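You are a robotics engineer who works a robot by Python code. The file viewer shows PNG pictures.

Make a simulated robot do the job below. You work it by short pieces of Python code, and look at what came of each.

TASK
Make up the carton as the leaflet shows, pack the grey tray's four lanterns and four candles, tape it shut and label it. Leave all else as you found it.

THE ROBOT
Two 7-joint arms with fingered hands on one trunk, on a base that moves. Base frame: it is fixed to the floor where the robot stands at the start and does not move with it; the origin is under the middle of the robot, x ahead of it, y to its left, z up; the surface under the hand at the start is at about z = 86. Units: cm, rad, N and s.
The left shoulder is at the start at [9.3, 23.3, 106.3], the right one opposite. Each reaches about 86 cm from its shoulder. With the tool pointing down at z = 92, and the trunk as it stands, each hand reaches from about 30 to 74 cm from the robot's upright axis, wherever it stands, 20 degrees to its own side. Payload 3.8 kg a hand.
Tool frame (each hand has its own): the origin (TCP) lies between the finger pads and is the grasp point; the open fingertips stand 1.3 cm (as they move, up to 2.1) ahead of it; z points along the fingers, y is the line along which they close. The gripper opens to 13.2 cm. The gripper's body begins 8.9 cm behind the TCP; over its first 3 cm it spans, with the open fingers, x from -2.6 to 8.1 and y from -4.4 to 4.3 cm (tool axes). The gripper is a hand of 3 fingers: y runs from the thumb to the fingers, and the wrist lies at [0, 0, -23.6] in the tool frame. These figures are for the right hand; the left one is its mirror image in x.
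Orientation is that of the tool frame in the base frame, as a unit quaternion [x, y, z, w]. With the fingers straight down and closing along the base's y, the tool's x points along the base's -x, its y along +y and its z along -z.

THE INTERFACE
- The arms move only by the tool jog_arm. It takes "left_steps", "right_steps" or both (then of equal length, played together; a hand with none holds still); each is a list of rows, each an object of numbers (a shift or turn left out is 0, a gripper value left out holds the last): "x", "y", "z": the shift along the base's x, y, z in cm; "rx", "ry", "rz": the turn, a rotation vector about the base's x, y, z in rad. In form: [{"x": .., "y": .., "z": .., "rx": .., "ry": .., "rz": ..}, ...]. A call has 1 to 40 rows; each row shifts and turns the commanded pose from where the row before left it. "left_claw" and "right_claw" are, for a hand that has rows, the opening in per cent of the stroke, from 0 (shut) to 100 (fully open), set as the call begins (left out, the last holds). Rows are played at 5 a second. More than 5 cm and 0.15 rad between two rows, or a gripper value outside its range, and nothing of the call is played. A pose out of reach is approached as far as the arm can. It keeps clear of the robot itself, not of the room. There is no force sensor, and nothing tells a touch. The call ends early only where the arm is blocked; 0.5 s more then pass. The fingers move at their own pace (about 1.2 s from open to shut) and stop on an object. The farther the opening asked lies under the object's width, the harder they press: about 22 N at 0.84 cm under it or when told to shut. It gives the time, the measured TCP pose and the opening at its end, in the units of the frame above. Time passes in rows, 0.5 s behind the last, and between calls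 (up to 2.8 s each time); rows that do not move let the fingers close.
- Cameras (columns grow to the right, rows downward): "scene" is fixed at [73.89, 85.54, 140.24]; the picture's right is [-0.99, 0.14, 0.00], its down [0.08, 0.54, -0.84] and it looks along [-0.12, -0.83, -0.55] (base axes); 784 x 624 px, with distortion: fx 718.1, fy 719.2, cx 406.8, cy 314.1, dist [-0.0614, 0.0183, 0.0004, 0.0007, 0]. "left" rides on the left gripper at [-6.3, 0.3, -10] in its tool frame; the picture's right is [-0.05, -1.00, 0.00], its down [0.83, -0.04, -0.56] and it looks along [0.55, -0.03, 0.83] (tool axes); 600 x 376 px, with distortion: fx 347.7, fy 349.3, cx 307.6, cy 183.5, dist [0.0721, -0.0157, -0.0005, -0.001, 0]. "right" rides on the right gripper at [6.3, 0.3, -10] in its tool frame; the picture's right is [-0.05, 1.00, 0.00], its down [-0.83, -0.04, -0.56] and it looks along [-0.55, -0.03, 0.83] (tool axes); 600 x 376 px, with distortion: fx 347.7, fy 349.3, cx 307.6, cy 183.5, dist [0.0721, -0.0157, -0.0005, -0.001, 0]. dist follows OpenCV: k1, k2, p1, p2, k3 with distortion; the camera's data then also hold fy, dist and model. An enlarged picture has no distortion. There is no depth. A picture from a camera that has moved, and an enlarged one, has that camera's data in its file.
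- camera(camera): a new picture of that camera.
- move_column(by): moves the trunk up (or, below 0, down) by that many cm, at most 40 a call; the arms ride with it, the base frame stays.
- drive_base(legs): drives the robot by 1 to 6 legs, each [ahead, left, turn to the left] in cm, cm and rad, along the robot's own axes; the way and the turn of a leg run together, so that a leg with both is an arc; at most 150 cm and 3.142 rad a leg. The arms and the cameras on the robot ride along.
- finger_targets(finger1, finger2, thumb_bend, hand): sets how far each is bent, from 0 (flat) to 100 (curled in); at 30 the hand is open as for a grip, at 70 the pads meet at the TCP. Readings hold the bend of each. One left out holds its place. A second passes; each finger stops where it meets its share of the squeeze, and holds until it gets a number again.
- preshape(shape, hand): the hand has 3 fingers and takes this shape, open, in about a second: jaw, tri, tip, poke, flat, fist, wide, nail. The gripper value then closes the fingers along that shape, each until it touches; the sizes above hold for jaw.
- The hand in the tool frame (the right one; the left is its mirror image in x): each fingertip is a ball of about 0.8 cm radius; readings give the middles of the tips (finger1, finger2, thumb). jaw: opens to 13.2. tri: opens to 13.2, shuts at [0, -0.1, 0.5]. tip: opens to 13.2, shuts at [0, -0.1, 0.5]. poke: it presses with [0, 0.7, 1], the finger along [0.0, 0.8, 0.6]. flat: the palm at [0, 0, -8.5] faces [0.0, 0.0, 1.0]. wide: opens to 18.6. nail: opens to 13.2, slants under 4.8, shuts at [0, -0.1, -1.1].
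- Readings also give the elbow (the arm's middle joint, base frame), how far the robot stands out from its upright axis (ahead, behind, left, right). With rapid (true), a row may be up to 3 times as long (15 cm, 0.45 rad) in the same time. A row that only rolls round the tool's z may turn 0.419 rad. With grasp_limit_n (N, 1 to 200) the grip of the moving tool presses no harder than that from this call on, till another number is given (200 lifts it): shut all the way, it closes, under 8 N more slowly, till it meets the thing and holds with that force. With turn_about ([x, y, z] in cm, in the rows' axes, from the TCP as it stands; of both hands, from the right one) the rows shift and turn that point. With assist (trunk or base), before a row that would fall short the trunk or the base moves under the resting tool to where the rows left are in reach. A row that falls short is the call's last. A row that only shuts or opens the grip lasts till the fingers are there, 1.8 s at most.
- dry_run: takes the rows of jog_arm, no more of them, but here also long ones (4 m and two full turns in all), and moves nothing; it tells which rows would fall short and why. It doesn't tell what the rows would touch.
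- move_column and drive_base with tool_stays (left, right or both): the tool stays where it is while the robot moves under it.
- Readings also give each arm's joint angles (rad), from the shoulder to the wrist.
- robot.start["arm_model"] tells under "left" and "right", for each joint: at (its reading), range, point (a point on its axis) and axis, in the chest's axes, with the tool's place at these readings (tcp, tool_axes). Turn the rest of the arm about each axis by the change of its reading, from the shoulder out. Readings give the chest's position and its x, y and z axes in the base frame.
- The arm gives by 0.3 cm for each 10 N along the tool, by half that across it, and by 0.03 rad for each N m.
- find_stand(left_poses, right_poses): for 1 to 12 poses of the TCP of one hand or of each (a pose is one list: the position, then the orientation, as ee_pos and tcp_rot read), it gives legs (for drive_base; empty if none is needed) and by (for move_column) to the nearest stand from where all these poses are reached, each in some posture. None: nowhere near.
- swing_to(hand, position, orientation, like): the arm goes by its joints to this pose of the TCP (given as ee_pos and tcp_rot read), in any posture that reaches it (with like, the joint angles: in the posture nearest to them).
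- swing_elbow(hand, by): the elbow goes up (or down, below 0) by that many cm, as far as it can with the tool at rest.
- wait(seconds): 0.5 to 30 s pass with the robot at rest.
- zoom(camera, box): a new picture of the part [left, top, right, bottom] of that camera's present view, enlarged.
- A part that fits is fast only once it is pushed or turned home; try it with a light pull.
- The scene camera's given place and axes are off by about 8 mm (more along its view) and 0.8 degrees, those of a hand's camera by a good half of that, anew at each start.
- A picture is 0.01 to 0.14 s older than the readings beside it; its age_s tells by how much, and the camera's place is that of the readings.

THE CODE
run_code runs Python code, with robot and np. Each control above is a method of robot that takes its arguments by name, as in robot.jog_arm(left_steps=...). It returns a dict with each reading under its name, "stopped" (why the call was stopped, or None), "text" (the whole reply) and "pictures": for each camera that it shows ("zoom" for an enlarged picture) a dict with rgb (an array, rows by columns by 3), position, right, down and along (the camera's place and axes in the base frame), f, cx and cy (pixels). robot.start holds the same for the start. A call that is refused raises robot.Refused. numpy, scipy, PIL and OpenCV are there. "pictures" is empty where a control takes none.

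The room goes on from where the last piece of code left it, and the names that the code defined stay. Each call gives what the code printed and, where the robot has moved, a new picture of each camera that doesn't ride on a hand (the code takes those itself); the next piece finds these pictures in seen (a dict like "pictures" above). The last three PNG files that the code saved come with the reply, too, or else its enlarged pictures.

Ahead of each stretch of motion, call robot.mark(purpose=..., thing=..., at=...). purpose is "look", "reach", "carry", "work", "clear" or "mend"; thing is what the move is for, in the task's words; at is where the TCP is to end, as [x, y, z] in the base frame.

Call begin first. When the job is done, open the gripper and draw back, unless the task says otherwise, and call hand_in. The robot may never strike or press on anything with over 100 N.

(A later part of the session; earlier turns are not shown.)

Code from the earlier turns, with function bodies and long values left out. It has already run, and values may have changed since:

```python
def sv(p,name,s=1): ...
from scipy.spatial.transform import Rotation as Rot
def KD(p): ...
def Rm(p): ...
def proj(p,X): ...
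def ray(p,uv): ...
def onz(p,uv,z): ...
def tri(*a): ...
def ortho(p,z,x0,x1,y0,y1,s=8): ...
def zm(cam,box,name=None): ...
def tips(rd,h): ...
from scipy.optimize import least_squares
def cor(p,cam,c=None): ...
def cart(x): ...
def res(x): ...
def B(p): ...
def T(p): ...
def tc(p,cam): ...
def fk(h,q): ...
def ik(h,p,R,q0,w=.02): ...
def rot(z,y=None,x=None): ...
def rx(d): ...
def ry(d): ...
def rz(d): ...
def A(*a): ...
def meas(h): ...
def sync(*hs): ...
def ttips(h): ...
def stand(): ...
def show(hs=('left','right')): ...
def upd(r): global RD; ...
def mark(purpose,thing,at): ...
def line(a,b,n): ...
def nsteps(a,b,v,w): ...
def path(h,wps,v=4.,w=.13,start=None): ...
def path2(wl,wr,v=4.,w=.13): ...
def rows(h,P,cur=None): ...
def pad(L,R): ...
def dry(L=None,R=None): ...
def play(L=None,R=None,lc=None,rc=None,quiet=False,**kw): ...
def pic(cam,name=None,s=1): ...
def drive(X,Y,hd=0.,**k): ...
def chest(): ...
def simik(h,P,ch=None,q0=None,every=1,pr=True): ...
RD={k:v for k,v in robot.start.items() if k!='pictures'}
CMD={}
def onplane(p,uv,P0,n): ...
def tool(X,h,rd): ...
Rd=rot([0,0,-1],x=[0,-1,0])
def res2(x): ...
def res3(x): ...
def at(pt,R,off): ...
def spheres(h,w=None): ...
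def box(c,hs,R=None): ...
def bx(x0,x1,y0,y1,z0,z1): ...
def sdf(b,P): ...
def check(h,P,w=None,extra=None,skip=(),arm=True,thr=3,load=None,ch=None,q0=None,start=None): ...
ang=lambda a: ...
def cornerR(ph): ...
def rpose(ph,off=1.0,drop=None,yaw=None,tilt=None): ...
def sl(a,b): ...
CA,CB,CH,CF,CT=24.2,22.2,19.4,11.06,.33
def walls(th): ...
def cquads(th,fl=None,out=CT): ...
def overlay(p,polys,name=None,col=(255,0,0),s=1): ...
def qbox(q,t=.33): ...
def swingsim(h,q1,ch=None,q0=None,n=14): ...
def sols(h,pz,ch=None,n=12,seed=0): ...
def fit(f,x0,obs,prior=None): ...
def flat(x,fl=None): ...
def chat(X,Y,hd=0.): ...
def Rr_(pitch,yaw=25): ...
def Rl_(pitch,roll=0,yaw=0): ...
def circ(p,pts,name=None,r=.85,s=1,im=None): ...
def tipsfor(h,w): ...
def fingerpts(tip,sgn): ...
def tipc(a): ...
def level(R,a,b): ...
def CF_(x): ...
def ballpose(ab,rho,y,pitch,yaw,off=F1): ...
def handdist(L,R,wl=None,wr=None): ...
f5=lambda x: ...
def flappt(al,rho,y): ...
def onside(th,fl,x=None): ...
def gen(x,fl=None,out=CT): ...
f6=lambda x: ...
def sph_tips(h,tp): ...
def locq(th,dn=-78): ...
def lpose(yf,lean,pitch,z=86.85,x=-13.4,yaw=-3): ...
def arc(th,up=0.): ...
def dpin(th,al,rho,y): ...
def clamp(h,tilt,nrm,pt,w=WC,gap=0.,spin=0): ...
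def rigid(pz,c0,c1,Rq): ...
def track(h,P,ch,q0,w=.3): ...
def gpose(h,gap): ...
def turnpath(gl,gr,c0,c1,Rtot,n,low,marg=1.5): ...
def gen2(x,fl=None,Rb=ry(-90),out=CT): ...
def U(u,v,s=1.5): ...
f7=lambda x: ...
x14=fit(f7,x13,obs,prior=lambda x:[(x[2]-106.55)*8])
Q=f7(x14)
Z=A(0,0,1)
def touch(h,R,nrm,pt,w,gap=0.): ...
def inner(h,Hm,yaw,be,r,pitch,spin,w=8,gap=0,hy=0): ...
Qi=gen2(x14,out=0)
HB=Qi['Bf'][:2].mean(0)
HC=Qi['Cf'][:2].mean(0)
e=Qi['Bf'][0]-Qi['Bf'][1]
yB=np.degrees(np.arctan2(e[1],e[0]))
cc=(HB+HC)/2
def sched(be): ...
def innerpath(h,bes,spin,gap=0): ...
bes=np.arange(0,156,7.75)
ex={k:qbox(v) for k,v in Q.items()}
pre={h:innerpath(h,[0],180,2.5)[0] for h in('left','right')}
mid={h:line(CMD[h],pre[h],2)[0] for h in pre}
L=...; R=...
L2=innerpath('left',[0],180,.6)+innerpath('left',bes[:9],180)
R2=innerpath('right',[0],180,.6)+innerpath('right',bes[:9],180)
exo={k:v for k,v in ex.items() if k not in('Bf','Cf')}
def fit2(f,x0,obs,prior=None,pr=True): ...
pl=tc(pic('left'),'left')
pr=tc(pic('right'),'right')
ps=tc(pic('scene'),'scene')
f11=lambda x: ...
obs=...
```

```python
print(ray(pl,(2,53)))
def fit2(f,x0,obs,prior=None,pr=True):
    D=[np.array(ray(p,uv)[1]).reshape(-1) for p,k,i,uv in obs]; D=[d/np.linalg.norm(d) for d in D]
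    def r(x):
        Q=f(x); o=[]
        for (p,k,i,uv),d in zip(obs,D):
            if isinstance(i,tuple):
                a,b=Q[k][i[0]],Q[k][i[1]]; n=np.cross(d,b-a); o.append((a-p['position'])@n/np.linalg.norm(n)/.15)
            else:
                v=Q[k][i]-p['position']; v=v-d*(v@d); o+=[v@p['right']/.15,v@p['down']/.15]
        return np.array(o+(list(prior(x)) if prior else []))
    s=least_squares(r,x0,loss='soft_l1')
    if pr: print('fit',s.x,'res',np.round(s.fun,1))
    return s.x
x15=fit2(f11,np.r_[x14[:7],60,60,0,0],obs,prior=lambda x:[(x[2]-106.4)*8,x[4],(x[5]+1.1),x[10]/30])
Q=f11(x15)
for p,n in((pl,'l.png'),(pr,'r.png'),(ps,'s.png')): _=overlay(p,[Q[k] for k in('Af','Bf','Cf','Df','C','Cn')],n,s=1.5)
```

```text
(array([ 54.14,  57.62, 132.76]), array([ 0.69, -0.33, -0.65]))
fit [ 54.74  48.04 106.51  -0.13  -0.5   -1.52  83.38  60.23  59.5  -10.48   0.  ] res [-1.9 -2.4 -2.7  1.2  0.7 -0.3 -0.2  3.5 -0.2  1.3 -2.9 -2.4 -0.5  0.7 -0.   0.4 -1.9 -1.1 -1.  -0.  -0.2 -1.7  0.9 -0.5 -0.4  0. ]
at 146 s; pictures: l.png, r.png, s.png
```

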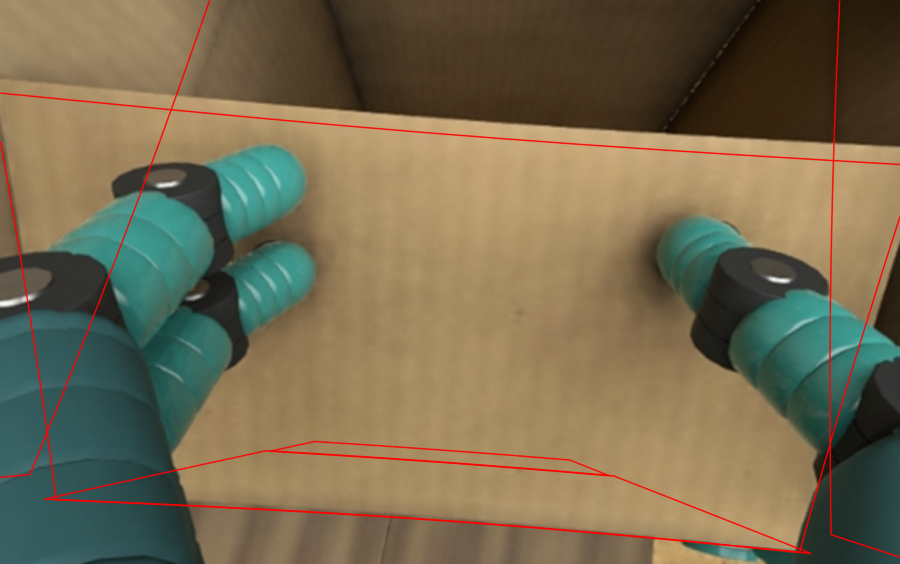

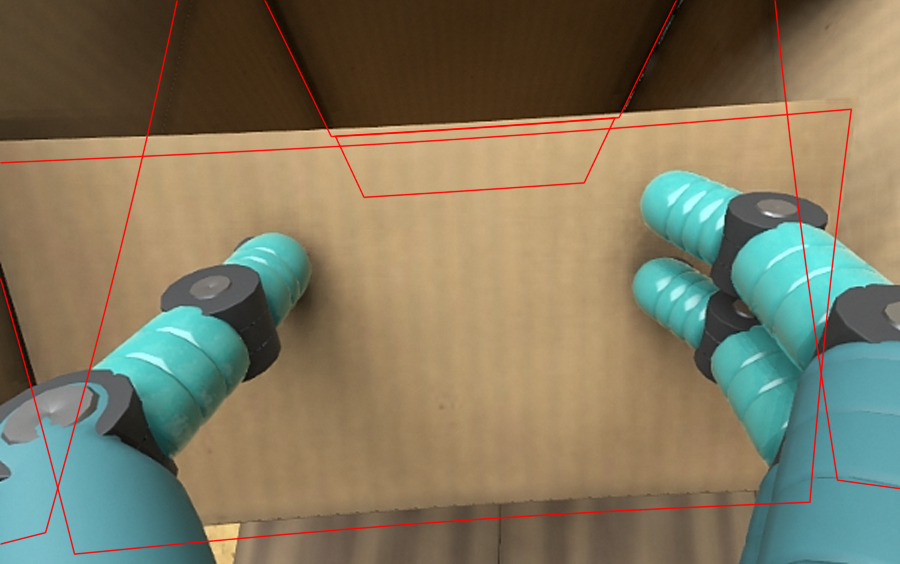

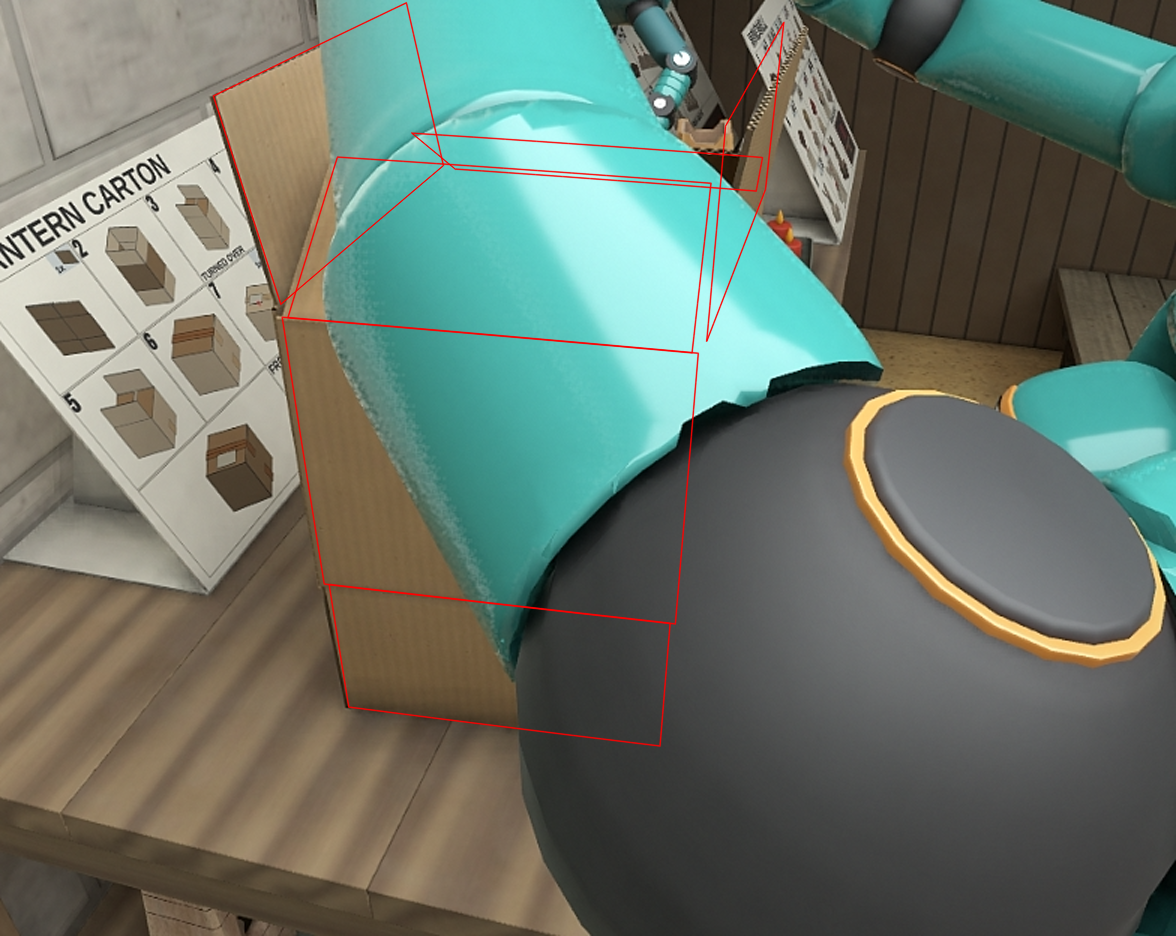

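```python
cc=A(54.7,48.03,115.7)
b2=[69,76,82,88,94,100]
L2=innerpath('left',b2,180); R2=innerpath('right',b2,180)
mark('work','carton short bottom flaps',R2[-1][0])
play(L2,R2)
pic('left','l.png');pic('right','r.png');pass
```

```text
t 147.7 stopped None stand [ 7.49 54.7  -0.  ]
left [ 54.18  52.52 116.61] err [-0.12  0.06  0.35] rerr [-0.08 -0.21  0.24] w 7.98 q [ 1.84  0.95 -1.22  1.69 -1.13  1.09 -1.95] elb [ 37.61  92.18 130.21]
right [ 55.21  43.58 116.35] err [ 0.14 -0.01  0.09] rerr [ 0.14 -0.35 -0.34] w 7.92 q [ 1.5   1.09 -0.82  1.6   2.05 -1.45  0.79] elb [ 34.81  10.62 123.41]
at 148 s; pictures: scene, l.png, r.png
```

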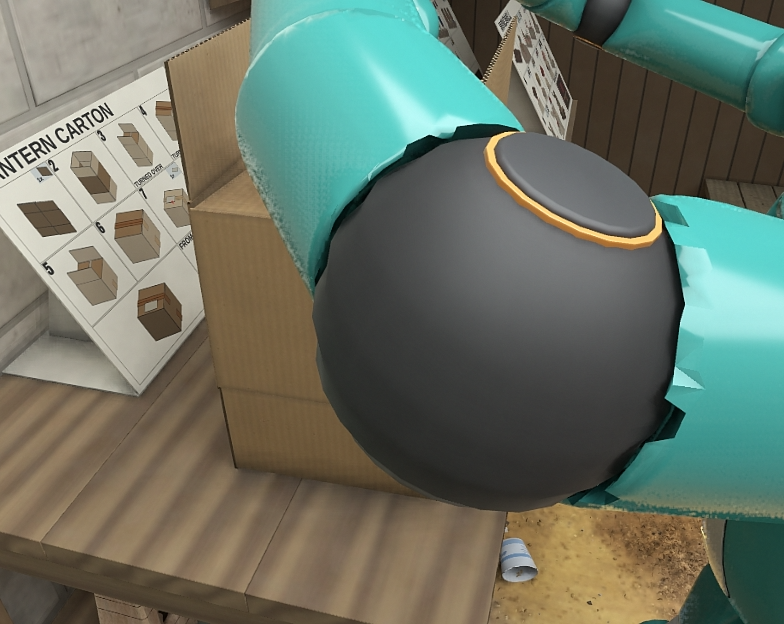

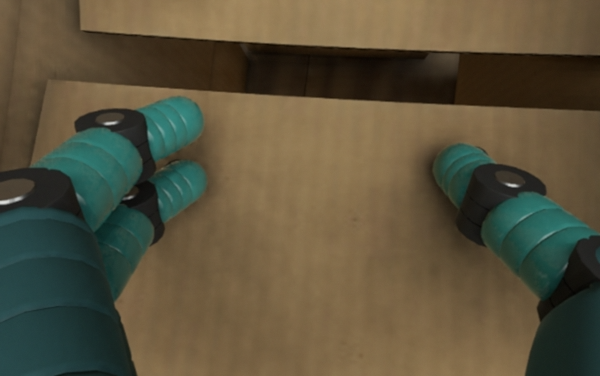

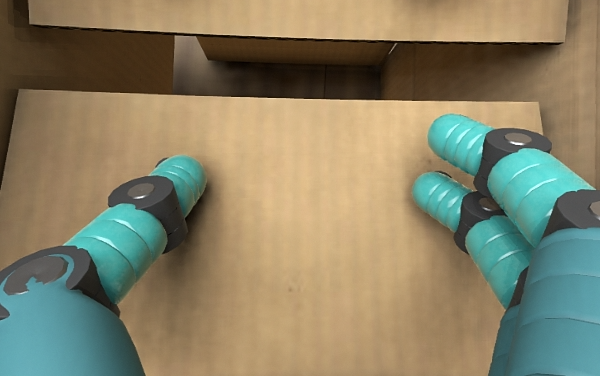

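```python
def cquads(th,fl=None,out=CT):
    """outer faces; flaps pivot about the board's mid plane"""
    fl=fl or {}; Q={}; x=A(1,0,0)
    for k,(s0,d,l,n) in walls(th).items():
        h=CH/2-(.41 if k in'BC' else 0); s=s0+n*out
        Q[k]=np.array([s-x*h,s+d*l-x*h,s+d*l+x*h,s+x*h])
        for e,sg in(('n',-1),('f',1)):
            a=np.radians(fl.get((k,e),0)); f=x*sg*np.cos(a)-n*np.sin(a); m=n*np.cos(a)+x*sg*np.sin(a); s=s0+m*out; s1=s+d*.32+x*sg*h; s2=s+d*(l-.32)+x*sg*h
            Q[k+e]=np.array([s1,s2,s2+f*CF,s1+f*CF])
    return Q
pl=tc(pic('left'),'left'); pr=tc(pic('right'),'right'); ps=tc(pic('scene'),'scene')
obs=[(pr,'Bf',2,(19,89)),(pr,'Bf',3,(539,101)),(pr,'Cf',2,(29,23)),(pr,'Cf',3,(565,41)),(pl,'Cf',3,(48,80)),(pl,'Bf',3,(80,30)),(pl,'Cf',(2,3),(598,110)),(pl,'Bf',(2,3),(598,54)),(ps,'Cn',3,(236,466)),(ps,'C',0,(219,388)),(ps,'C',3,(194,209)),(ps,'Af',2,(166,60)),(ps,'Cn',(2,3),(405,495))]
x16=fit2(f11,np.r_[x15[:7],100,100,0,0],obs,prior=lambda x:[(x[2]-106.4)*8,x[4],(x[5]+1.1),x[10]/30])
print(RD['left_bend'],RD['right_bend'])
Qi=gen2(x16,out=0); HB=Qi['Bf'][:2].mean(0); HC=Qi['Cf'][:2].mean(0); print(HB,HC)
def innerpath2(h,bes): return [inner(h,HB if h=='right' else HC,x16[3]+90-x16[6],be,np.interp(be,[90,155],[7.5,6.8]),np.interp(be,[90,155],[50,74]),180) for be in bes]
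b2=[108,116,124]
L2=innerpath2('left',b2); R2=innerpath2('right',b2); print(L2[0][0]-CMD['left'][0],R2[0][0]-CMD['right'][0])
mark('work','carton short bottom flaps',R2[-1][0])
play(L2,R2);print(RD['left_bend'],RD['right_bend'])
pic('left','l.png');pic('right','r.png');pass
```

```text
fit [ 54.76  48.05 106.46   0.79  -0.57  -1.46  87.9   98.74  97.3   -2.4    0.  ] res [-2.9  1.5  0.   0.5 -1.7  2.9  0.3  1.6 -1.2  0.5 -1.4  0.6 -1.6 -1.6  0.1  0.6  0.6 -1.8 -0.5 -0.3  0.1  0.8 -1.   0.5 -0.6 -0.4  0. ]
[46.0, 46.0, 46.0] [46.0, 47.0, 46.0]
[ 54.69  36.04 115.87] [ 54.36  60.24 115.63]
[ 0.43  0.23 -1.11] [-0.78 -0.01 -0.86]
t 148.8 stopped None stand [ 7.48 54.71 -0.  ]
left [ 54.66  53.32 113.52] err [-0.03 -0.05  0.26] rerr [-0.35  0.13  0.08] w 8.02 q [ 1.86  0.88 -1.27  1.62 -1.15  1.21 -2.02] elb [ 38.53  89.81 130.28]
right [ 54.49  43.   113.41] err [ 0.17  0.1  -0.1 ] rerr [-0.07 -0.15 -0.32] w 8.06 q [ 1.53  1.08 -0.89  1.67  1.95 -1.5   0.86] elb [ 35.53  10.91 124.06]
[46.0, 46.0, 46.0] [46.0, 46.0, 46.0]
at 149 s; pictures: scene, l.png, r.png
```

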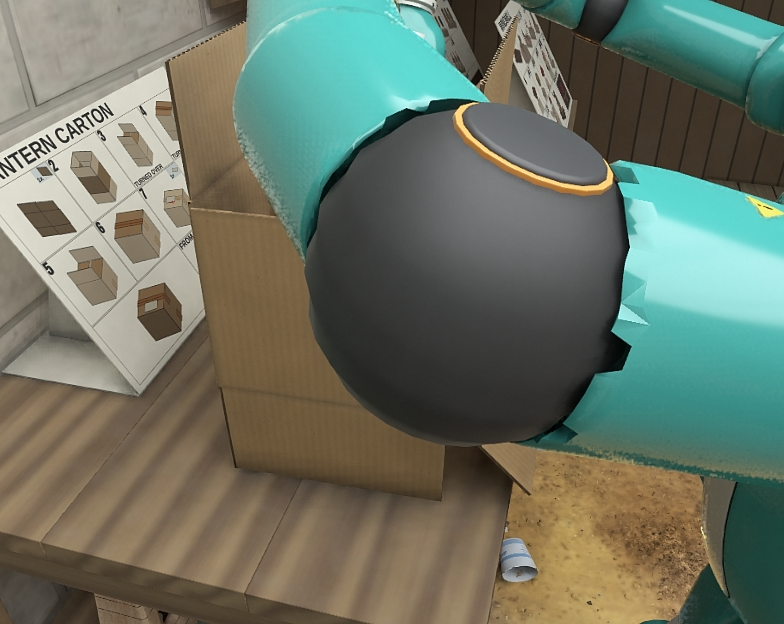

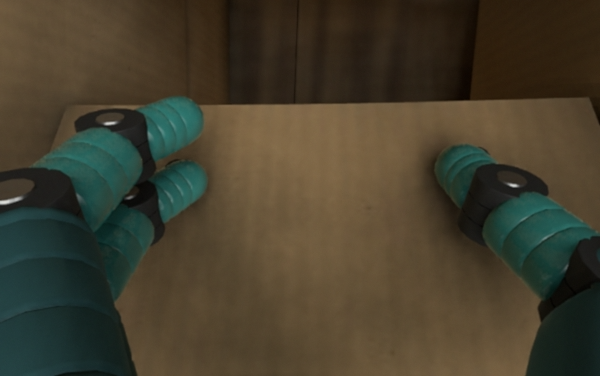

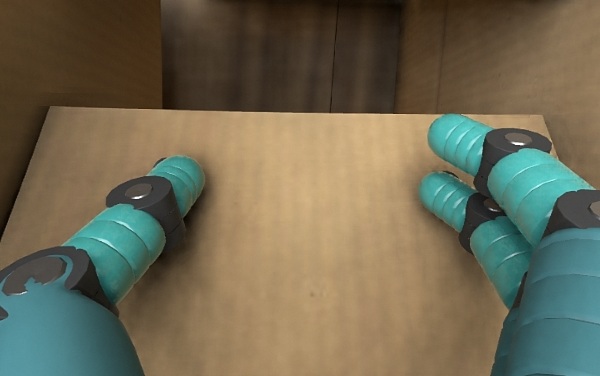

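```python
ex={k:qbox(v) for k,v in f11(x16).items() if k not in('Bf','Cf')}
b2=[132,140,148,155]
L2=innerpath2('left',b2); R2=innerpath2('right',b2)
check('left',L2,8,ex);check('right',R2,8,ex); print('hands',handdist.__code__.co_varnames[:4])
S,r=spheres('left',8);S2,r2=spheres('right',8);a=L2[-1][0]+L2[-1][1].apply(S);b=R2[-1][0]+R2[-1][1].apply(S2);print((np.linalg.norm(a[:,None]-b,axis=2)-r[:,None]-r2).min())
mark('work','carton short bottom flaps',R2[-1][0])
play(L2[:2],R2[:2])
e=max(np.linalg.norm(meas(h)[0]-CMD[h][0]) for h in('left','right'))
if e<.42: play(L2[2:],R2[2:])
print(RD['left_bend'],RD['right_bend'])
pic('left','l.png');pic('right','r.png');pass
```

```text
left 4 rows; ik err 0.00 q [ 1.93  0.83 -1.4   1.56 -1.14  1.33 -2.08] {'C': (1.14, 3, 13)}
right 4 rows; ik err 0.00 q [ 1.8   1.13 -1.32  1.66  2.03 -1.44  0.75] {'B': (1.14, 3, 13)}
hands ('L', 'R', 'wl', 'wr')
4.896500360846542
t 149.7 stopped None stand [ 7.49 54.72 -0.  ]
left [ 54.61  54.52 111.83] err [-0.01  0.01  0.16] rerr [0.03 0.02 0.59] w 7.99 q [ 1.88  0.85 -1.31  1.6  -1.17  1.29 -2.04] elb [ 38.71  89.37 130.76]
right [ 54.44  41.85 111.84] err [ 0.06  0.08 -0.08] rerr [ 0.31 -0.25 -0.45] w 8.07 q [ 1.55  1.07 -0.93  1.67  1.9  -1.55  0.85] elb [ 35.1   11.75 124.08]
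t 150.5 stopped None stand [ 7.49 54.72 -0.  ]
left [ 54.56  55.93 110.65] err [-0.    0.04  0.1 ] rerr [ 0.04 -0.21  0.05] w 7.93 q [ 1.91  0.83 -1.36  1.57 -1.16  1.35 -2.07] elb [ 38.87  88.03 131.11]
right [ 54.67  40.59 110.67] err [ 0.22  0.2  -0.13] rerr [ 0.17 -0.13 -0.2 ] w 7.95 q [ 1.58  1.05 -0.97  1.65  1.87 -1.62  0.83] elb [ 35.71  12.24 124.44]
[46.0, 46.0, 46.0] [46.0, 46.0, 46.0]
at 151 s; pictures: scene, l.png, r.png
```

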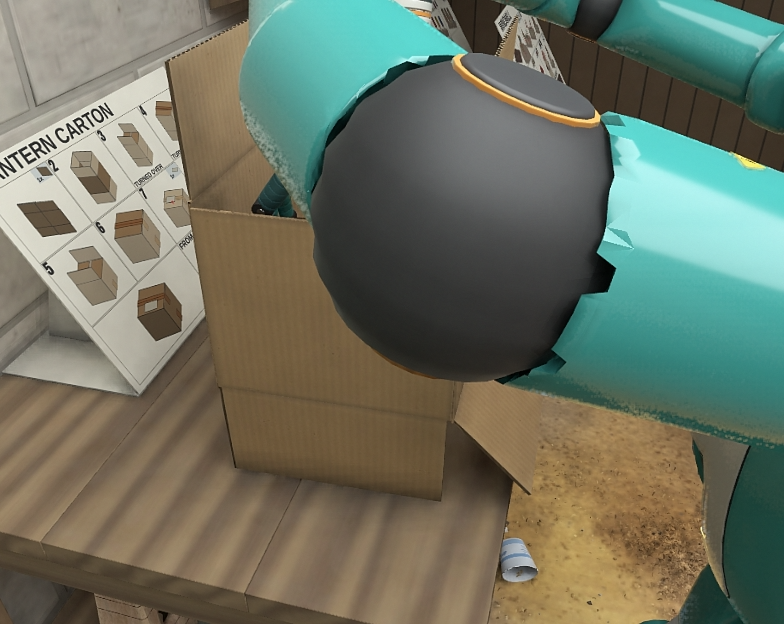

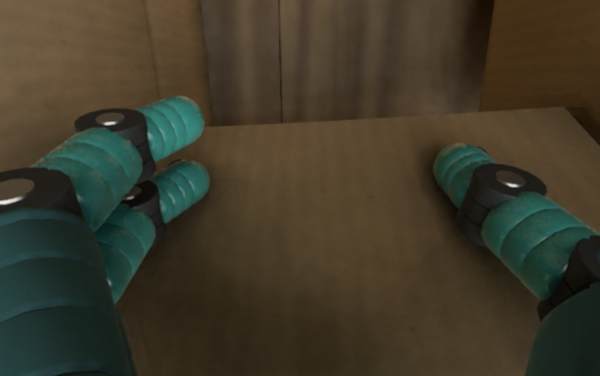

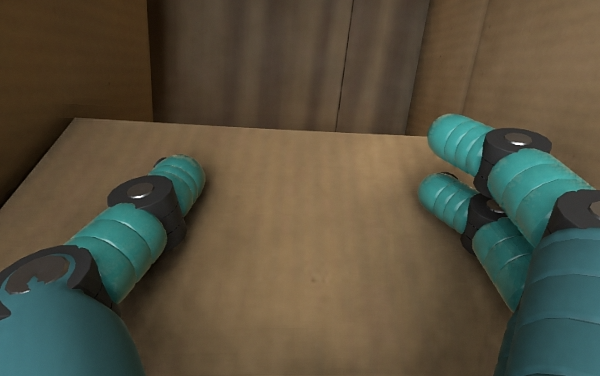

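```python
b2=[140,124,108,92,76,62]
L2=innerpath2('left',b2); R2=innerpath2('right',b2)
L2=[(p,r) for p,r in L2];
mark('clear','carton short bottom flaps',R2[-1][0])
play(L2,R2)
pl=tc(pic('left','l.png'),'left'); pr=tc(pic('right','r.png'),'right')
```

```text
t 152.2 stopped None stand [ 7.49 54.72 -0.  ]
left [ 54.78  54.06 121.08] err [0.06 0.07 0.2 ] rerr [-0.16  0.01 -0.03] w 7.97 q [ 1.84  0.97 -1.14  1.58 -0.99  1.19 -2.03] elb [ 36.89  92.79 130.37]
right [ 54.8   42.27 121.09] err [ 0.38 -0.02 -0.04] rerr [ 0.34 -0.04 -0.35] w 8.06 q [ 1.55  1.12 -0.77  1.53  2.14 -1.52  0.87] elb [ 34.25  10.52 125.1 ]
at 152 s; pictures: scene, l.png, r.png
```

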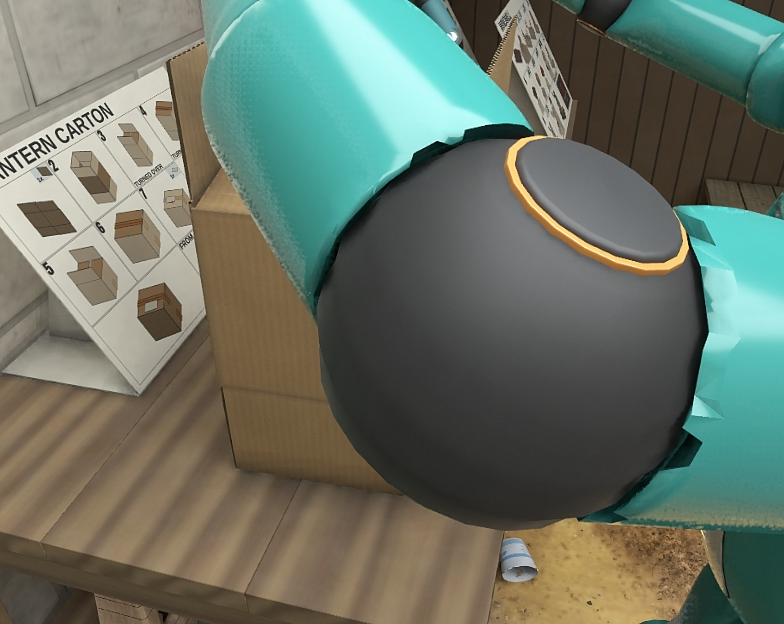

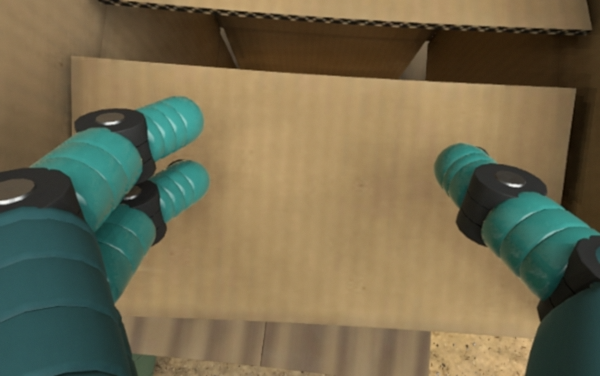

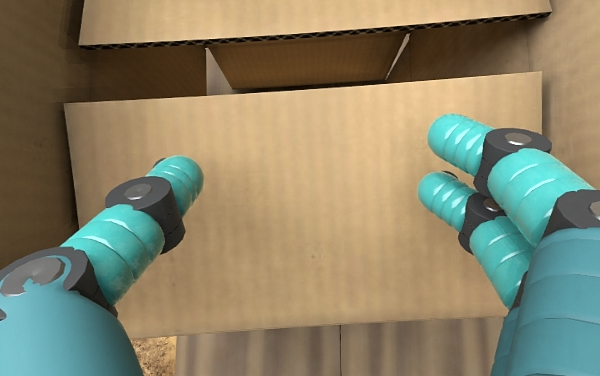

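```python
ps=tc(pic('scene'),'scene')
obs=[(pr,'Bf',2,(64,103)),(pr,'Bf',3,(542,71)),(pr,'Cf',2,(79,44)),(pr,'Cf',3,(550,10)),(pr,'Bf',(0,1),(135,338)),(pr,'Bf',(0,1),(500,316)),(pl,'Cf',3,(71,56)),(pl,'Cf',2,(576,89)),(pl,'Bf',2,(591,30)),(pl,'Cf',(0,1),(128,317)),(pl,'Cf',(0,1),(535,338)),(ps,'Cn',3,(238,469)),(ps,'C',0,(220,388)),(ps,'C',3,(195,209)),(ps,'Af',2,(167,60)),(ps,'Cn',(2,3),(400,494))]
x17=fit2(f11,np.r_[x16[:7],80,80,0,0],obs,prior=lambda x:[(x[2]-106.4)*8,x[4],(x[5]+1.1),x[10]/30])
Q=f11(x17)
for p,n in((pl,'l.png'),(pr,'r.png')): _=overlay(p,[Q[k] for k in('Af','Bf','Cf','Df')],n,s=1.5)
```

```text
fit [ 54.86  48.06 106.42   1.99  -0.17  -1.1   88.68  79.14  78.89  -2.24   0.  ] res [-0.5  1.6  0.7  0.2 -1.5  2.2  0.6  0.8 -1.2 -0.5 -2.   1.1  0.1  1.  -0.2  1.   1.   1.1 -0.1  0.1  1.  -0.8 -0.5 -0.1  0.1  0.9 -1.3  0.2 -0.2  0.   0. ]
at 152 s; pictures: l.png, r.png
```

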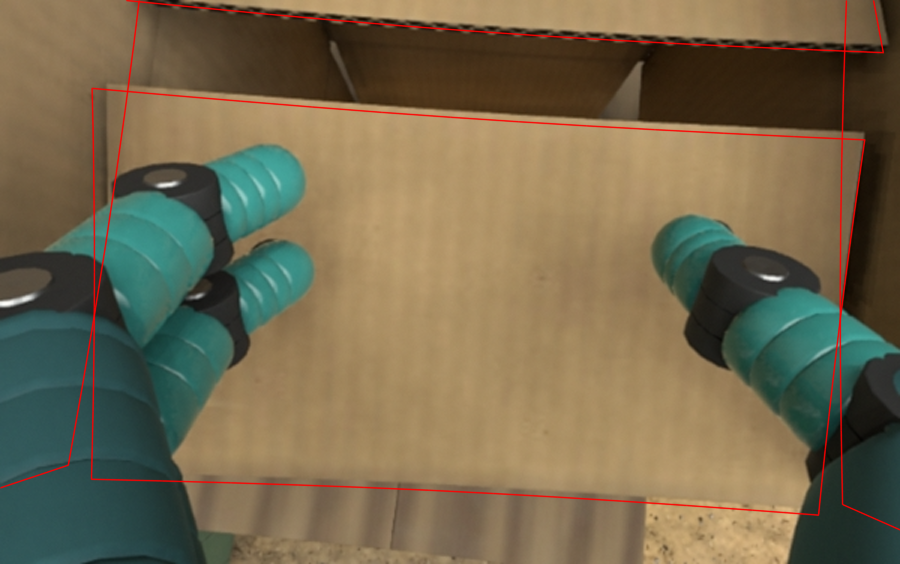

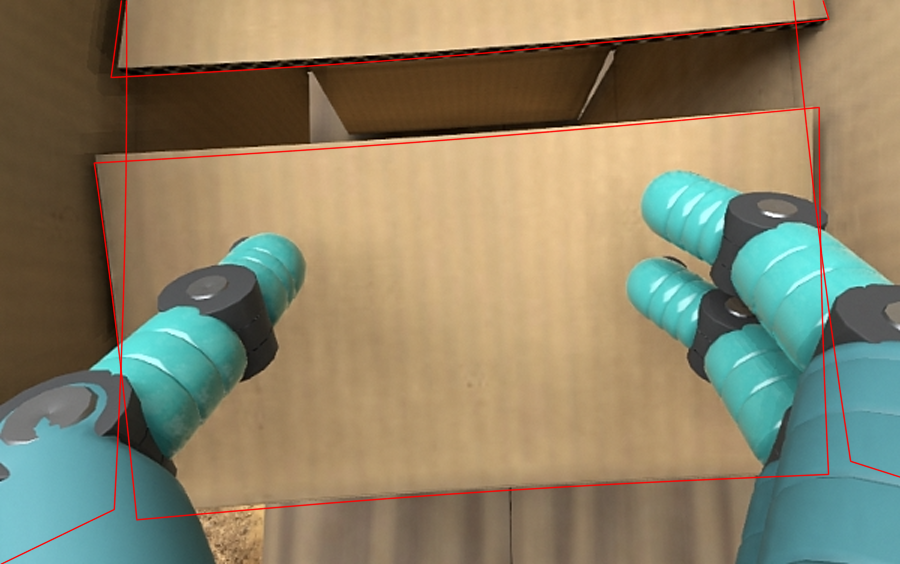

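```python
c,Rc=chest()
for h in('left','right'):
    pts=[c+Rc@p for p in fk(h,np.array(RD[h+'_joint angles']))[2]]; print(h,np.round(pts,1)); print(np.linalg.norm(pts[3]-pts[1]),np.linalg.norm(pts[5]-pts[3]))
Qi=gen2(x17,out=0); HA=Qi['Af'][:2].mean(0); HD=Qi['Df'][:2].mean(0); print(HA,HD)
def outer(h,Hm,u,al,r,R,w,dy=0,gap=0,which=None):
    """hand with fixed turn R; its leading tip touches the flap (hinge mid Hm, inward u) at radius r"""
    b=np.radians(al); f=Z*np.cos(b)+u*np.sin(b); n=-u*np.cos(b)+Z*np.sin(b); tp=np.array(tipsfor(h,w)); t=tp[which] if which is not None else tp[np.argmin(R.apply(tp)@n)]
    return at(Hm+f*r+n*(CT+.8+gap)+dy*np.cross(Z,A(abs(u[0]),u[1]*np.sign(u[0]),0)),R,t)
uA=rz(2).apply([-1,0,0])
for hy,pit,roll,w in[(0,30,0,13.2),(0,20,0,13.2),(10,30,-45,13.2),(0,25,-90,13.2),(15,35,-60,13.2),(20,40,-45,13.2),(20,30,-90,13.2)]:
    R=rz(hy)*rx(-(90-pit))*rz(180+roll)*Rd
    pz=outer('left',HA,uA,0,8.5,R,w,dy=2,which=2 if roll==0 else 0); q,e=ik('left',Rc.T@(pz[0]-c),Rc.T@R.as_matrix(),np.array(RD['left_joint angles']),w=.01)
    print(hy,pit,roll,pz[0],'y',R.apply([0,1,0]),'cam',R.apply([-1,0,0]),'e %.2f'%e,q,'wristdist',np.linalg.norm(pz[0]-R.apply([0,0,23.6])-(c+Rc@fk('left',q)[2][1])).round(1))
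```

```text
left [[  7.8  72.1 118.2]
 [ 10.1  78.2 120.4]
 [ 17.8  83.4 123.2]
 [ 37.1  92.8 130.6]
 [ 43.9  86.3 133.9]
 [ 53.2  69.2 139.3]
 [ 53.6  65.6 135.1]]
32.38166588499827 29.904499843888626
right [[  7.8  37.3 118.2]
 [ 10.   31.  119.9]
 [ 16.8  24.2 121. ]
 [ 34.4  10.3 125. ]
 [ 42.2  14.2 129.8]
 [ 54.6  27.1 139.2]
 [ 54.6  30.6 135. ]]
32.384029181902925 29.905971536239267
[ 65.75  48.73 116.33] [ 43.59  47.45 115.91]
0 30 0 [ 74.33  51.13 125.04] y [1. 0. 0.] cam [ 0.   -0.5   0.87] e 2.81 [ 1.91  0.39 -1.11  0.19 -0.7   1.42 -2.81] wristdist 66.6
0 20 0 [ 74.33  51.16 124.97] y [1. 0. 0.] cam [ 0.   -0.34  0.94] e 2.17 [ 1.84  0.4  -0.98  0.19 -0.66  1.4  -2.87] wristdist 65.7
10 30 -45 [ 61.89  53.43 119.81] y [ 0.76 -0.23  0.61] cam [-0.63 -0.47  0.61] e 0.00 [ 1.35  0.69 -0.49  1.47 -1.39  1.25 -2.82] wristdist 50.1
0 25 -90 [ 68.01  54.35 118.33] y [-0.   -0.42  0.91] cam [-1.  0. -0.] e 0.00 [ 2.09  0.67 -2.28  0.89 -2.59 -1.19 -1.67] wristdist 58.6
15 35 -60 [ 63.09  54.36 119.38] y [ 0.61 -0.35  0.71] cam [-0.76 -0.5   0.41] e 0.00 [ 1.39  0.72 -0.55  1.46 -1.46  1.27 -2.99] wristdist 50.2
20 40 -45 [ 61.22  53.3  120.49] y [ 0.82 -0.19  0.54] cam [-0.51 -0.67  0.54] e 0.00 [ 1.58  0.86 -0.83  1.56 -1.36  1.13 -2.52] wristdist 48.3
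20 30 -90 [ 66.52  55.06 118.67] y [ 0.17 -0.47  0.87] cam [-0.94 -0.34 -0.  ] e 5.09 [ 1.63  1.02 -1.15  1.73 -1.57  0.63 -2.99] wristdist 50.7
at 152 s; pictures: none, as the robot has not moved
```

```python
def hd(h,pz,w): 
    S,r=spheres(h,w); return pz[0]+pz[1].apply(S),r
def opath(als,hy,pit,roll,w,r=8.5,dy=0,gap=0):
    L=[];R=[]
    for al in als:
        p=np.interp(al,[0,90],pit); rr=np.interp(al,[0,90],[r,8.])
        L.append(outer('left',HA,uA,al,rr,rz(2+hy[0])*rx(-(90-p))*rz(180+roll[0])*Rd,w,dy=dy,gap=gap))
        R.append(outer('right',HD,-uA,al,rr,rz(2+hy[1])*rx(90-p)*rz(180+roll[1])*Rd,w,dy=dy,gap=gap))
    return L,R
als=np.arange(0,91,10)
for hy,pit,roll,w in[((0,0),(20,30),(70,70),10),((5,5),(20,30),(65,65),10),((0,0),(15,30),(80,80),10),((0,0),(20,30),(60,60),10)]:
    L,R=opath(als,hy,pit,roll,w); print(hy,pit,roll,w,L[0][0],'y',L[0][1].apply([0,1,0]),R[0][1].apply([0,1,0]))
    o=[]
    for al,a,b in zip(als,L,R):
        Qa=f11(np.r_[x17[:7],85,85,al,al]); Pa,ra=hd('left',a,w);Pb,rb=hd('right',b,w)
        da=sdf(qbox(Qa['Af']),Pa)-ra; db=sdf(qbox(Qa['Df']),Pb)-rb
        o.append((int(al),round(da.min(),1),int(da.argmin()),round(db.min(),1),int(db.argmin()),round((np.linalg.norm(Pa[:,None]-Pb,axis=2)-ra[:,None]-rb).min(),1)))
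    print([tuple(map(float,t)) for t in o[::3]])
    track('left',line(CMD['left'],L[0],8)+L,chest(),RD['left_joint angles']);track('right',line(CMD['right'],R[0],8)+R,chest(),RD['right_joint angles'])
```

```text
(0, 0) (20, 30) (70, 70) 10 [ 68.82  51.14 119.75] y [ 0.33  0.33 -0.88] [0.33 0.33 0.88]
[(0.0, -0.4, 24.0, -0.8, 10.0, 22.5), (30.0, -0.1, 8.0, -0.4, 16.0, 5.4), (60.0, -0.1, 8.0, -0.4, 16.0, -0.8), (90.0, -0.1, 8.0, -0.4, 16.0, -1.4)]
left err 0.00 maxstep 0.24 q5 [-0.96 -0.73] q6 [1.21 0.84] min|q6| 0.84 q7 [-1.97 -1.04] elb [ 38.09  92.04 128.97] [ 38.95  90.11 129.01]
right err 0.00 maxstep 0.45 q5 [2.15 2.06] q6 [-1.44 -1.35] min|q6| 1.10 q7 [ 0.78 -0.22] elb [ 32.91   8.39 123.55] [ 36.76  13.04 116.3 ]
(5, 5) (20, 30) (65, 65) 10 [ 69.09  51.29 119.93] y [ 0.38  0.36 -0.85] [0.38 0.36 0.85]
[(0.0, -1.1, 24.0, -1.2, 12.0, 22.1), (30.0, -0.1, 10.0, -0.4, 10.0, 12.7), (60.0, -0.1, 8.0, -0.4, 16.0, -1.7), (90.0, -0.1, 8.0, -0.4, 16.0, -1.6)]
left err 0.00 maxstep 0.26 q5 [-0.97 -0.82] q6 [1.19 0.73] min|q6| 0.73 q7 [-1.96 -0.97] elb [ 38.03  92.26 128.82] [ 38.25  91.05 129.96]
right err 0.00 maxstep 0.41 q5 [2.16 2.1 ] q6 [-1.44 -1.43] min|q6| 1.18 q7 [ 0.77 -0.24] elb [ 33.     8.47 123.46] [ 37.6   14.36 116.38]
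(0, 0) (15, 30) (80, 80) 10 [ 67.84  50.72 119.31] y [ 0.16  0.26 -0.95] [0.16 0.26 0.95]
[(0.0, -1.1, 24.0, -0.8, 12.0, 22.5), (30.0, -0.1, 8.0, -0.4, 16.0, 9.3), (60.0, -0.1, 8.0, -0.4, 16.0, 2.7), (90.0, -0.1, 8.0, -0.4, 16.0, 0.0)]
left err 0.00 maxstep 0.23 q5 [-0.95 -0.67] q6 [1.21 0.84] min|q6| 0.84 q7 [-1.96 -0.92] elb [ 38.13  92.05 128.85] [ 39.02  89.51 129.59]
right err 0.00 maxstep 0.46 q5 [2.14 2.05] q6 [-1.42 -1.35] min|q6| 1.08 q7 [ 0.76 -0.36] elb [ 32.8    8.25 123.32] [ 36.62  12.91 115.91]
(0, 0) (20, 30) (60, 60) 10 [ 69.76  51.02 120.16] y [ 0.49  0.31 -0.81] [0.49 0.31 0.81]
[(0.0, -0.4, 18.0, -0.8, 10.0, 22.4), (30.0, -0.1, 8.0, -0.4, 8.0, 11.8), (60.0, -0.1, 8.0, -0.4, 16.0, -1.7), (90.0, -0.1, 8.0, -0.4, 16.0, -0.4)]
left err 0.00 maxstep 0.28 q5 [-0.97 -0.79] q6 [1.21 0.83] min|q6| 0.83 q7 [-1.99 -1.16] elb [ 38.14  92.04 128.83] [ 38.85  90.75 128.45]
right err 0.01 maxstep 0.42 q5 [2.15 2.07] q6 [-1.44 -1.35] min|q6| 1.07 q7 [ 0.8  -0.08] elb [ 32.92   8.42 123.59] [ 36.85  13.15 116.52]
at 152 s; pictures: none, as the robot has not moved
```

```python
def outer(h,Hm,u,al,r,R,w,dy=0,gap=0,which=(0,1,2)):
    b=np.radians(al); f=Z*np.cos(b)+u*np.sin(b); n=-u*np.cos(b)+Z*np.sin(b); tp=np.array(tipsfor(h,w))[list(which)]; t=tp[np.argmin(R.apply(tp)@n)]
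    return at(Hm+f*r+n*(CT+.8+gap)+dy*np.cross(Z,u*np.sign(u[0])),R,t)
def opath(als,w=10,dy=0,gap=0,r0=8.5,r1=7.5):
    L=[];R=[]
    for al in als:
        p=np.interp(al,[0,90],[18,32]); rr=np.interp(al,[0,90],[r0,r1]); ro=np.interp(al,[0,60],[68,90])
        L.append(outer('left',HA,uA,al,rr,rz(2)*rx(-(90-p))*rz(180+ro)*Rd,w,dy=dy,gap=gap,which=(0,1)))
        R.append(outer('right',HD,-uA,al,rr,rz(2)*rx(90-p)*rz(180+ro)*Rd,w,dy=dy,gap=gap,which=(2,)))
    return L,R
w=10;L,R=opath(als)
for al,a,b in zip(als,L,R):
    Qa=f11(np.r_[x17[:7],85,85,al,al]); Pa,ra=hd('left',a,w);Pb,rb=hd('right',b,w)
    da=sdf(qbox(Qa['Af']),Pa)-ra; db=sdf(qbox(Qa['Df']),Pb)-rb
    print(al,a[0],b[0],da.min().round(1),da.argmin(),db.min().round(1),db.argmin(),(np.linalg.norm(Pa[:,None]-Pb,axis=2)-ra[:,None]-rb).min().round(1))
pL,pR=[x[0] for x in opath([0],gap=1.8)]
ex={k:qbox(v) for k,v in Q.items()}
def mix(a,b,t): return Rot.from_rotvec((b*a.inv()).as_rotvec()*t)*a
Rl,Rr=CMD['left'][1],CMD['right'][1]
wl=[(A(55.5,62,128),mix(Rl,pL[1],.25)),(A(60,64,130.5),mix(Rl,pL[1],.55)),(A(66,62,131),mix(Rl,pL[1],.85)),(pL[0]+A(0,7,.5),pL[1]),pL]
wr=[(A(54,34,128),mix(Rr,pR[1],.25)),(A(49.5,32,130.5),mix(Rr,pR[1],.55)),(A(43.5,33,131),mix(Rr,pR[1],.85)),(pR[0]+A(0,-7,.5),pR[1]),pR]
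La,Ra=path2(wl,wr,v=3.5,w=.145)
check('left',La,10,ex);check('right',Ra,10,ex);dry(La+L,Ra+R)
```

```text
0 [ 65.87  47.41 130.53] [ 44.63  48.78 129.76] -0.6 12 -1.0 20 13.3
10 [ 64.77  47.2  130.5 ] [ 45.74  49.01 129.8 ] -0.2 10 -0.6 20 11.7
20 [ 63.73  46.99 130.19] [ 46.8   49.23 129.57] -0.1 10 -0.4 18 10.3
30 [ 62.78  46.8  129.63] [ 47.76  49.44 129.07] -0.1 8 -0.4 16 9.1
40 [ 61.96  46.63 128.82] [ 48.59  49.65 128.33] -0.1 8 -0.4 16 7.7
50 [ 61.29  46.47 127.8 ] [ 49.25  49.84 127.38] -0.1 8 -0.4 16 6.5
60 [ 60.81  46.34 126.61] [ 49.73  50.01 126.26] -0.1 8 -0.4 16 5.7
70 [ 60.17  46.17 125.35] [ 50.37  50.18 125.  ] -0.1 8 -0.4 16 4.4
80 [ 59.74  46.01 124.02] [ 50.79  50.34 123.66] -0.1 8 -0.4 16 3.5
90 [ 57.15  45.78 122.64] [ 50.99  50.49 122.28] -0.1 0 -0.4 16 1.5
left 16 rows; ik err 0.00 q [ 1.87  0.62 -1.18  0.74 -0.45  1.15 -1.46] {'Af': (0.74, 15, 13), 'Cf': (2.2, 0, 8)}
right 16 rows; ik err 0.00 q [ 1.12  0.86 -0.05  2.    2.07 -1.33  0.16] {'Bf': (2.63, 0, 8), 'Df': (0.72, 15, 21)}
every row is in reach
left fingertips at the last pose, as now bent (base frame): [[72.0, 22.4, 118.4], [69.7, 23.3, 118.5], [69.1, 18.2, 126.7]]
right fingertips at the last pose, as now bent (base frame): [[66.2, 30.7, 125.9], [68.5, 30.0, 125.9], [65.6, 25.5, 117.8]]
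at 152 s; pictures: scene
```

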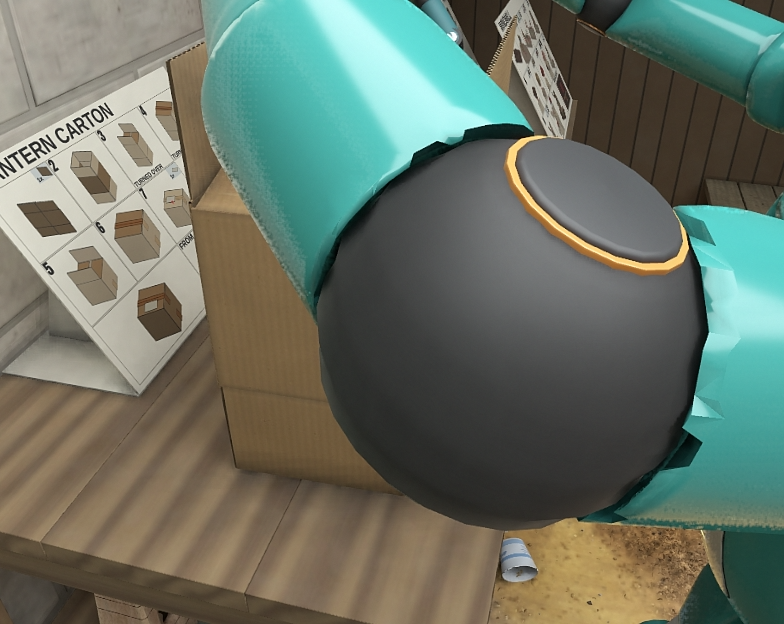

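```python
def opath(als,w=10,dy=0,gap=0,r0=8.5,r1=7.5):
    L=[];R=[]
    for al in als:
        p=np.interp(al,[0,90],[18,32]); rr=np.interp(al,[0,90],[r0,r1]); ro=np.interp(al,[0,50],[75,90])
        L.append(outer('left',HA,uA,al,rr,rz(2)*rx(-(90-p))*rz(180+ro)*Rd,w,dy=dy,gap=gap,which=(1,)))
        R.append(outer('right',HD,-uA,al,rr,rz(2)*rx(90-p)*rz(180+ro)*Rd,w,dy=dy,gap=gap,which=(2,)))
    return L,R
pL,pR=[x[0] for x in opath([0],gap=2.)]
wl=[(A(55.5,62,128),mix(Rl,pL[1],.25)),(A(60,64,130.5),mix(Rl,pL[1],.55)),(A(66,61,131),mix(Rl,pL[1],.85)),(pL[0]+A(0,7,.3),pL[1]),pL]
wr=[(A(54,34,128),mix(Rr,pR[1],.25)),(A(49.5,32,130.5),mix(Rr,pR[1],.55)),(A(43.5,34,131),mix(Rr,pR[1],.85)),(pR[0]+A(0,-7,.3),pR[1]),pR]
La,Ra=path2(wl,wr,v=3.6,w=.145)
check('left',La,10,ex);check('right',Ra,10,ex)
L,R=opath([-5,2,9,16,22]);t=dry(La+L,Ra+R)
assert 'every row' in t
mark('reach','carton long bottom flaps',Ra[-1][0])
play(La,Ra,76,76)
mark('work','carton long bottom flaps',R[-1][0])
play(L,R);print(RD['left_bend'],RD['right_bend'])
pl=tc(pic('left','l.png'),'left'); pr=tc(pic('right','r.png'),'right')
```

```text
left 14 rows; ik err 0.00 q [ 1.9   0.57 -1.22  0.62 -0.4   1.2  -1.38] {'Af': (0.98, 9, 8), 'Cf': (2.38, 0, 8)}
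right 14 rows; ik err 0.00 q [ 1.12  0.86 -0.04  2.02  2.07 -1.32  0.07] {'Bf': (2.9, 0, 8), 'Df': (1.04, 13, 20)}
every row is in reach
left fingertips at the last pose, as now bent (base frame): [[79.2, 19.8, 125.8], [77.0, 20.9, 125.5], [75.7, 17.7, 134.5]]
right fingertips at the last pose, as now bent (base frame): [[62.0, 30.4, 133.9], [64.2, 29.6, 133.5], [60.5, 27.1, 124.8]]
t 155.5 stopped None stand [ 7.49 54.72 -0.  ]
left [ 68.44  47.61 130.63] err [-0.14  0.13  0.02] rerr [ 0.04 -0.15 -0.17] w 9.9 q [ 1.88  0.56 -1.15  0.62 -0.48  1.22 -1.36] elb [ 41.33  80.58 128.97]
right [ 41.94  48.84 129.83] err [-0.01  0.09 -0.15] rerr [0.27 0.09 0.14] w 9.86 q [ 1.17  1.13 -0.27  2.03  2.3  -1.07 -0.12] elb [ 31.48   6.74 117.69]
t 156.9 stopped None stand [ 7.48 54.71 -0.  ]
left [ 65.25  47.47 130.46] err [1.14 0.49 0.36] rerr [-0.15 -3.41  0.47] w 10.07 q [ 1.87  0.72 -1.19  0.97 -0.52  1.04 -1.15] elb [ 40.01  85.3  129.81]
right [ 45.48  49.31 129.8 ] err [-0.96  0.02  0.21] rerr [-0.12  3.05 -0.3 ] w 10.14 q [ 1.27  1.05 -0.35  1.87  2.25 -1.19 -0.23] elb [ 33.61   9.16 118.7 ]
[40.0, 39.0, 40.0] [40.0, 39.0, 39.0]
at 157 s; pictures: scene, l.png, r.png
```

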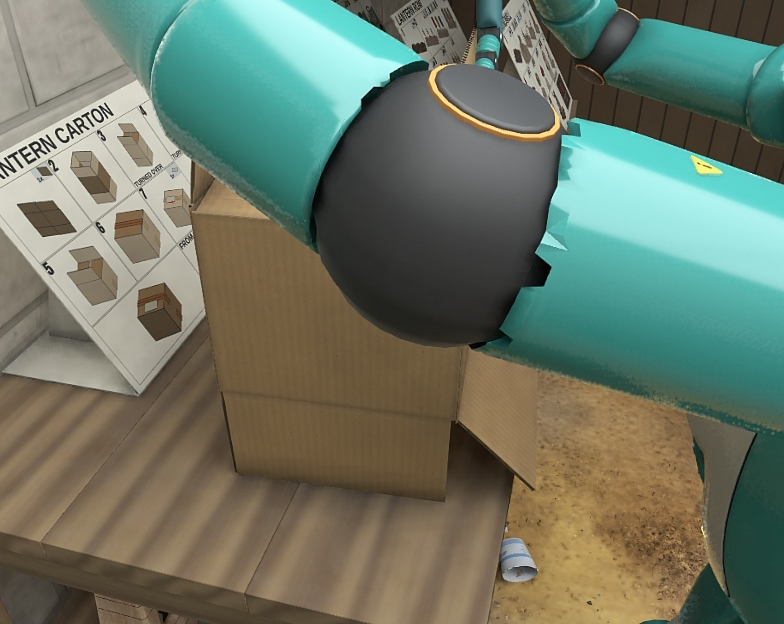

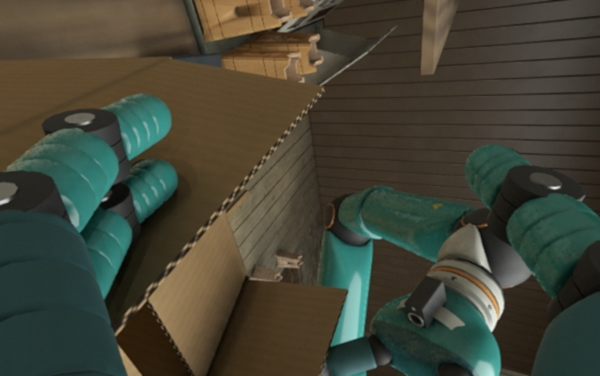

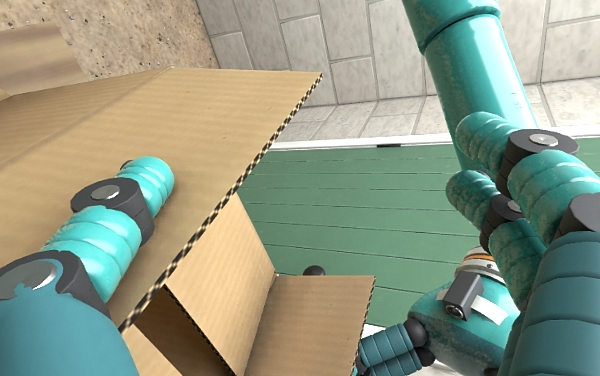

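```python
Lb,Rb_=opath([8,-3]); Lb2,Rb2=opath([0],gap=2.); Lb+=Lb2;Rb_+=Rb2
def Lr(p,ro=90,hy=2): return rz(hy)*rx(-(90-p))*rz(180+ro)*Rd
cx=A(54.68,48.09,0)+rz(2).apply([2.6,0,0])
wl=[(Lb[-1][0]+A(-.8,1.5,4.6),Lr(16,80)),(A(61,49.5,135),Lr(22,88)),(cx+A(0,1,129.5),Lr(48)),(cx+A(0,0,121),Lr(80)),(cx+A(0,0,117.5),Lr(90)),(cx+A(0,0,109.5),Lr(90))]
La=path('left',wl,v=3.5,w=.14,start=Lb[-1])
ex2={k:v for k,v in ex.items() if k not in('Bf','Cf')}
check('left',La,13.2,ex2,start=Lb[-1]); check('left',La[:-4],13.2,ex,start=Lb[-1]); dry(Lb+La)
def dmin(a,wa,b,wb):
    Pa,ra=hd('left',a,wa);Pb,rb=hd('right',b,wb); return round(float((np.linalg.norm(Pa[:,None]-Pb,axis=2)-ra[:,None]-rb).min()),1)
print([dmin(a,13.2,Rb_[-1],10) for a in La])
def rpush(al,dy=0,r=8.3,gap=0,w=10): 
    return outer('right',HD,-uA,al,r,rz(2)*rx(90-np.interp(al,[0,90],[18,32]))*rz(180+np.interp(al,[0,50],[75,100]))*Rd,w,dy=dy,gap=gap,which=(2,))
for al in(20,40,50,60):
    Qa=f11(np.r_[x17[:7],85,85,0,al]); 
    print(al,[(dmin((cx+A(0,0,z),Lr(90)),13.2,rpush(al),10),round(float((sdf(qbox(Qa['Df']),hd('left',(cx+A(0,0,z),Lr(90)),13.2)[0])-hd('left',(cx+A(0,0,z),Lr(90)),13.2)[1]).min()),1)) for z in(109,114,119)])
```

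```text
left 17 rows; ik err 0.00 q [ 2.15  0.35 -1.72  0.99 -0.95  1.48 -0.55] {'A': (2.39, 16, 33), 'Af': (-0.35, 2, 8)}
left 13 rows; ik err 0.00 q [ 2.27  0.38 -1.7   0.83 -0.82  1.61 -0.65] {'Af': (-0.35, 2, 8), 'Bf': (1.44, 12, 16), 'Cf': (0.02, 12, 0)}
every row is in reach
left fingertips at the last pose, as now bent (base frame): [[74.3, 28.2, 109.0], [72.1, 29.1, 109.1], [69.2, 17.6, 109.2]]
[20.0, 20.3, 17.5, 14.3, 13.6, 12.3, 11.2, 9.9, 8.8, 7.9, 7.4, 7.4, 7.6, 7.7, 7.1, 6.8, 7.1]
20 [(4.6, 6.6), (4.0, 5.9), (4.8, 7.5)]
40 [(3.7, 3.1), (3.3, 2.9), (4.0, 4.4)]
50 [(2.9, 1.7), (3.4, 2.7), (3.8, 3.1)]
60 [(1.9, -0.1), (2.8, 2.0), (2.7, 2.0)]
at 157 s; pictures: scene
```

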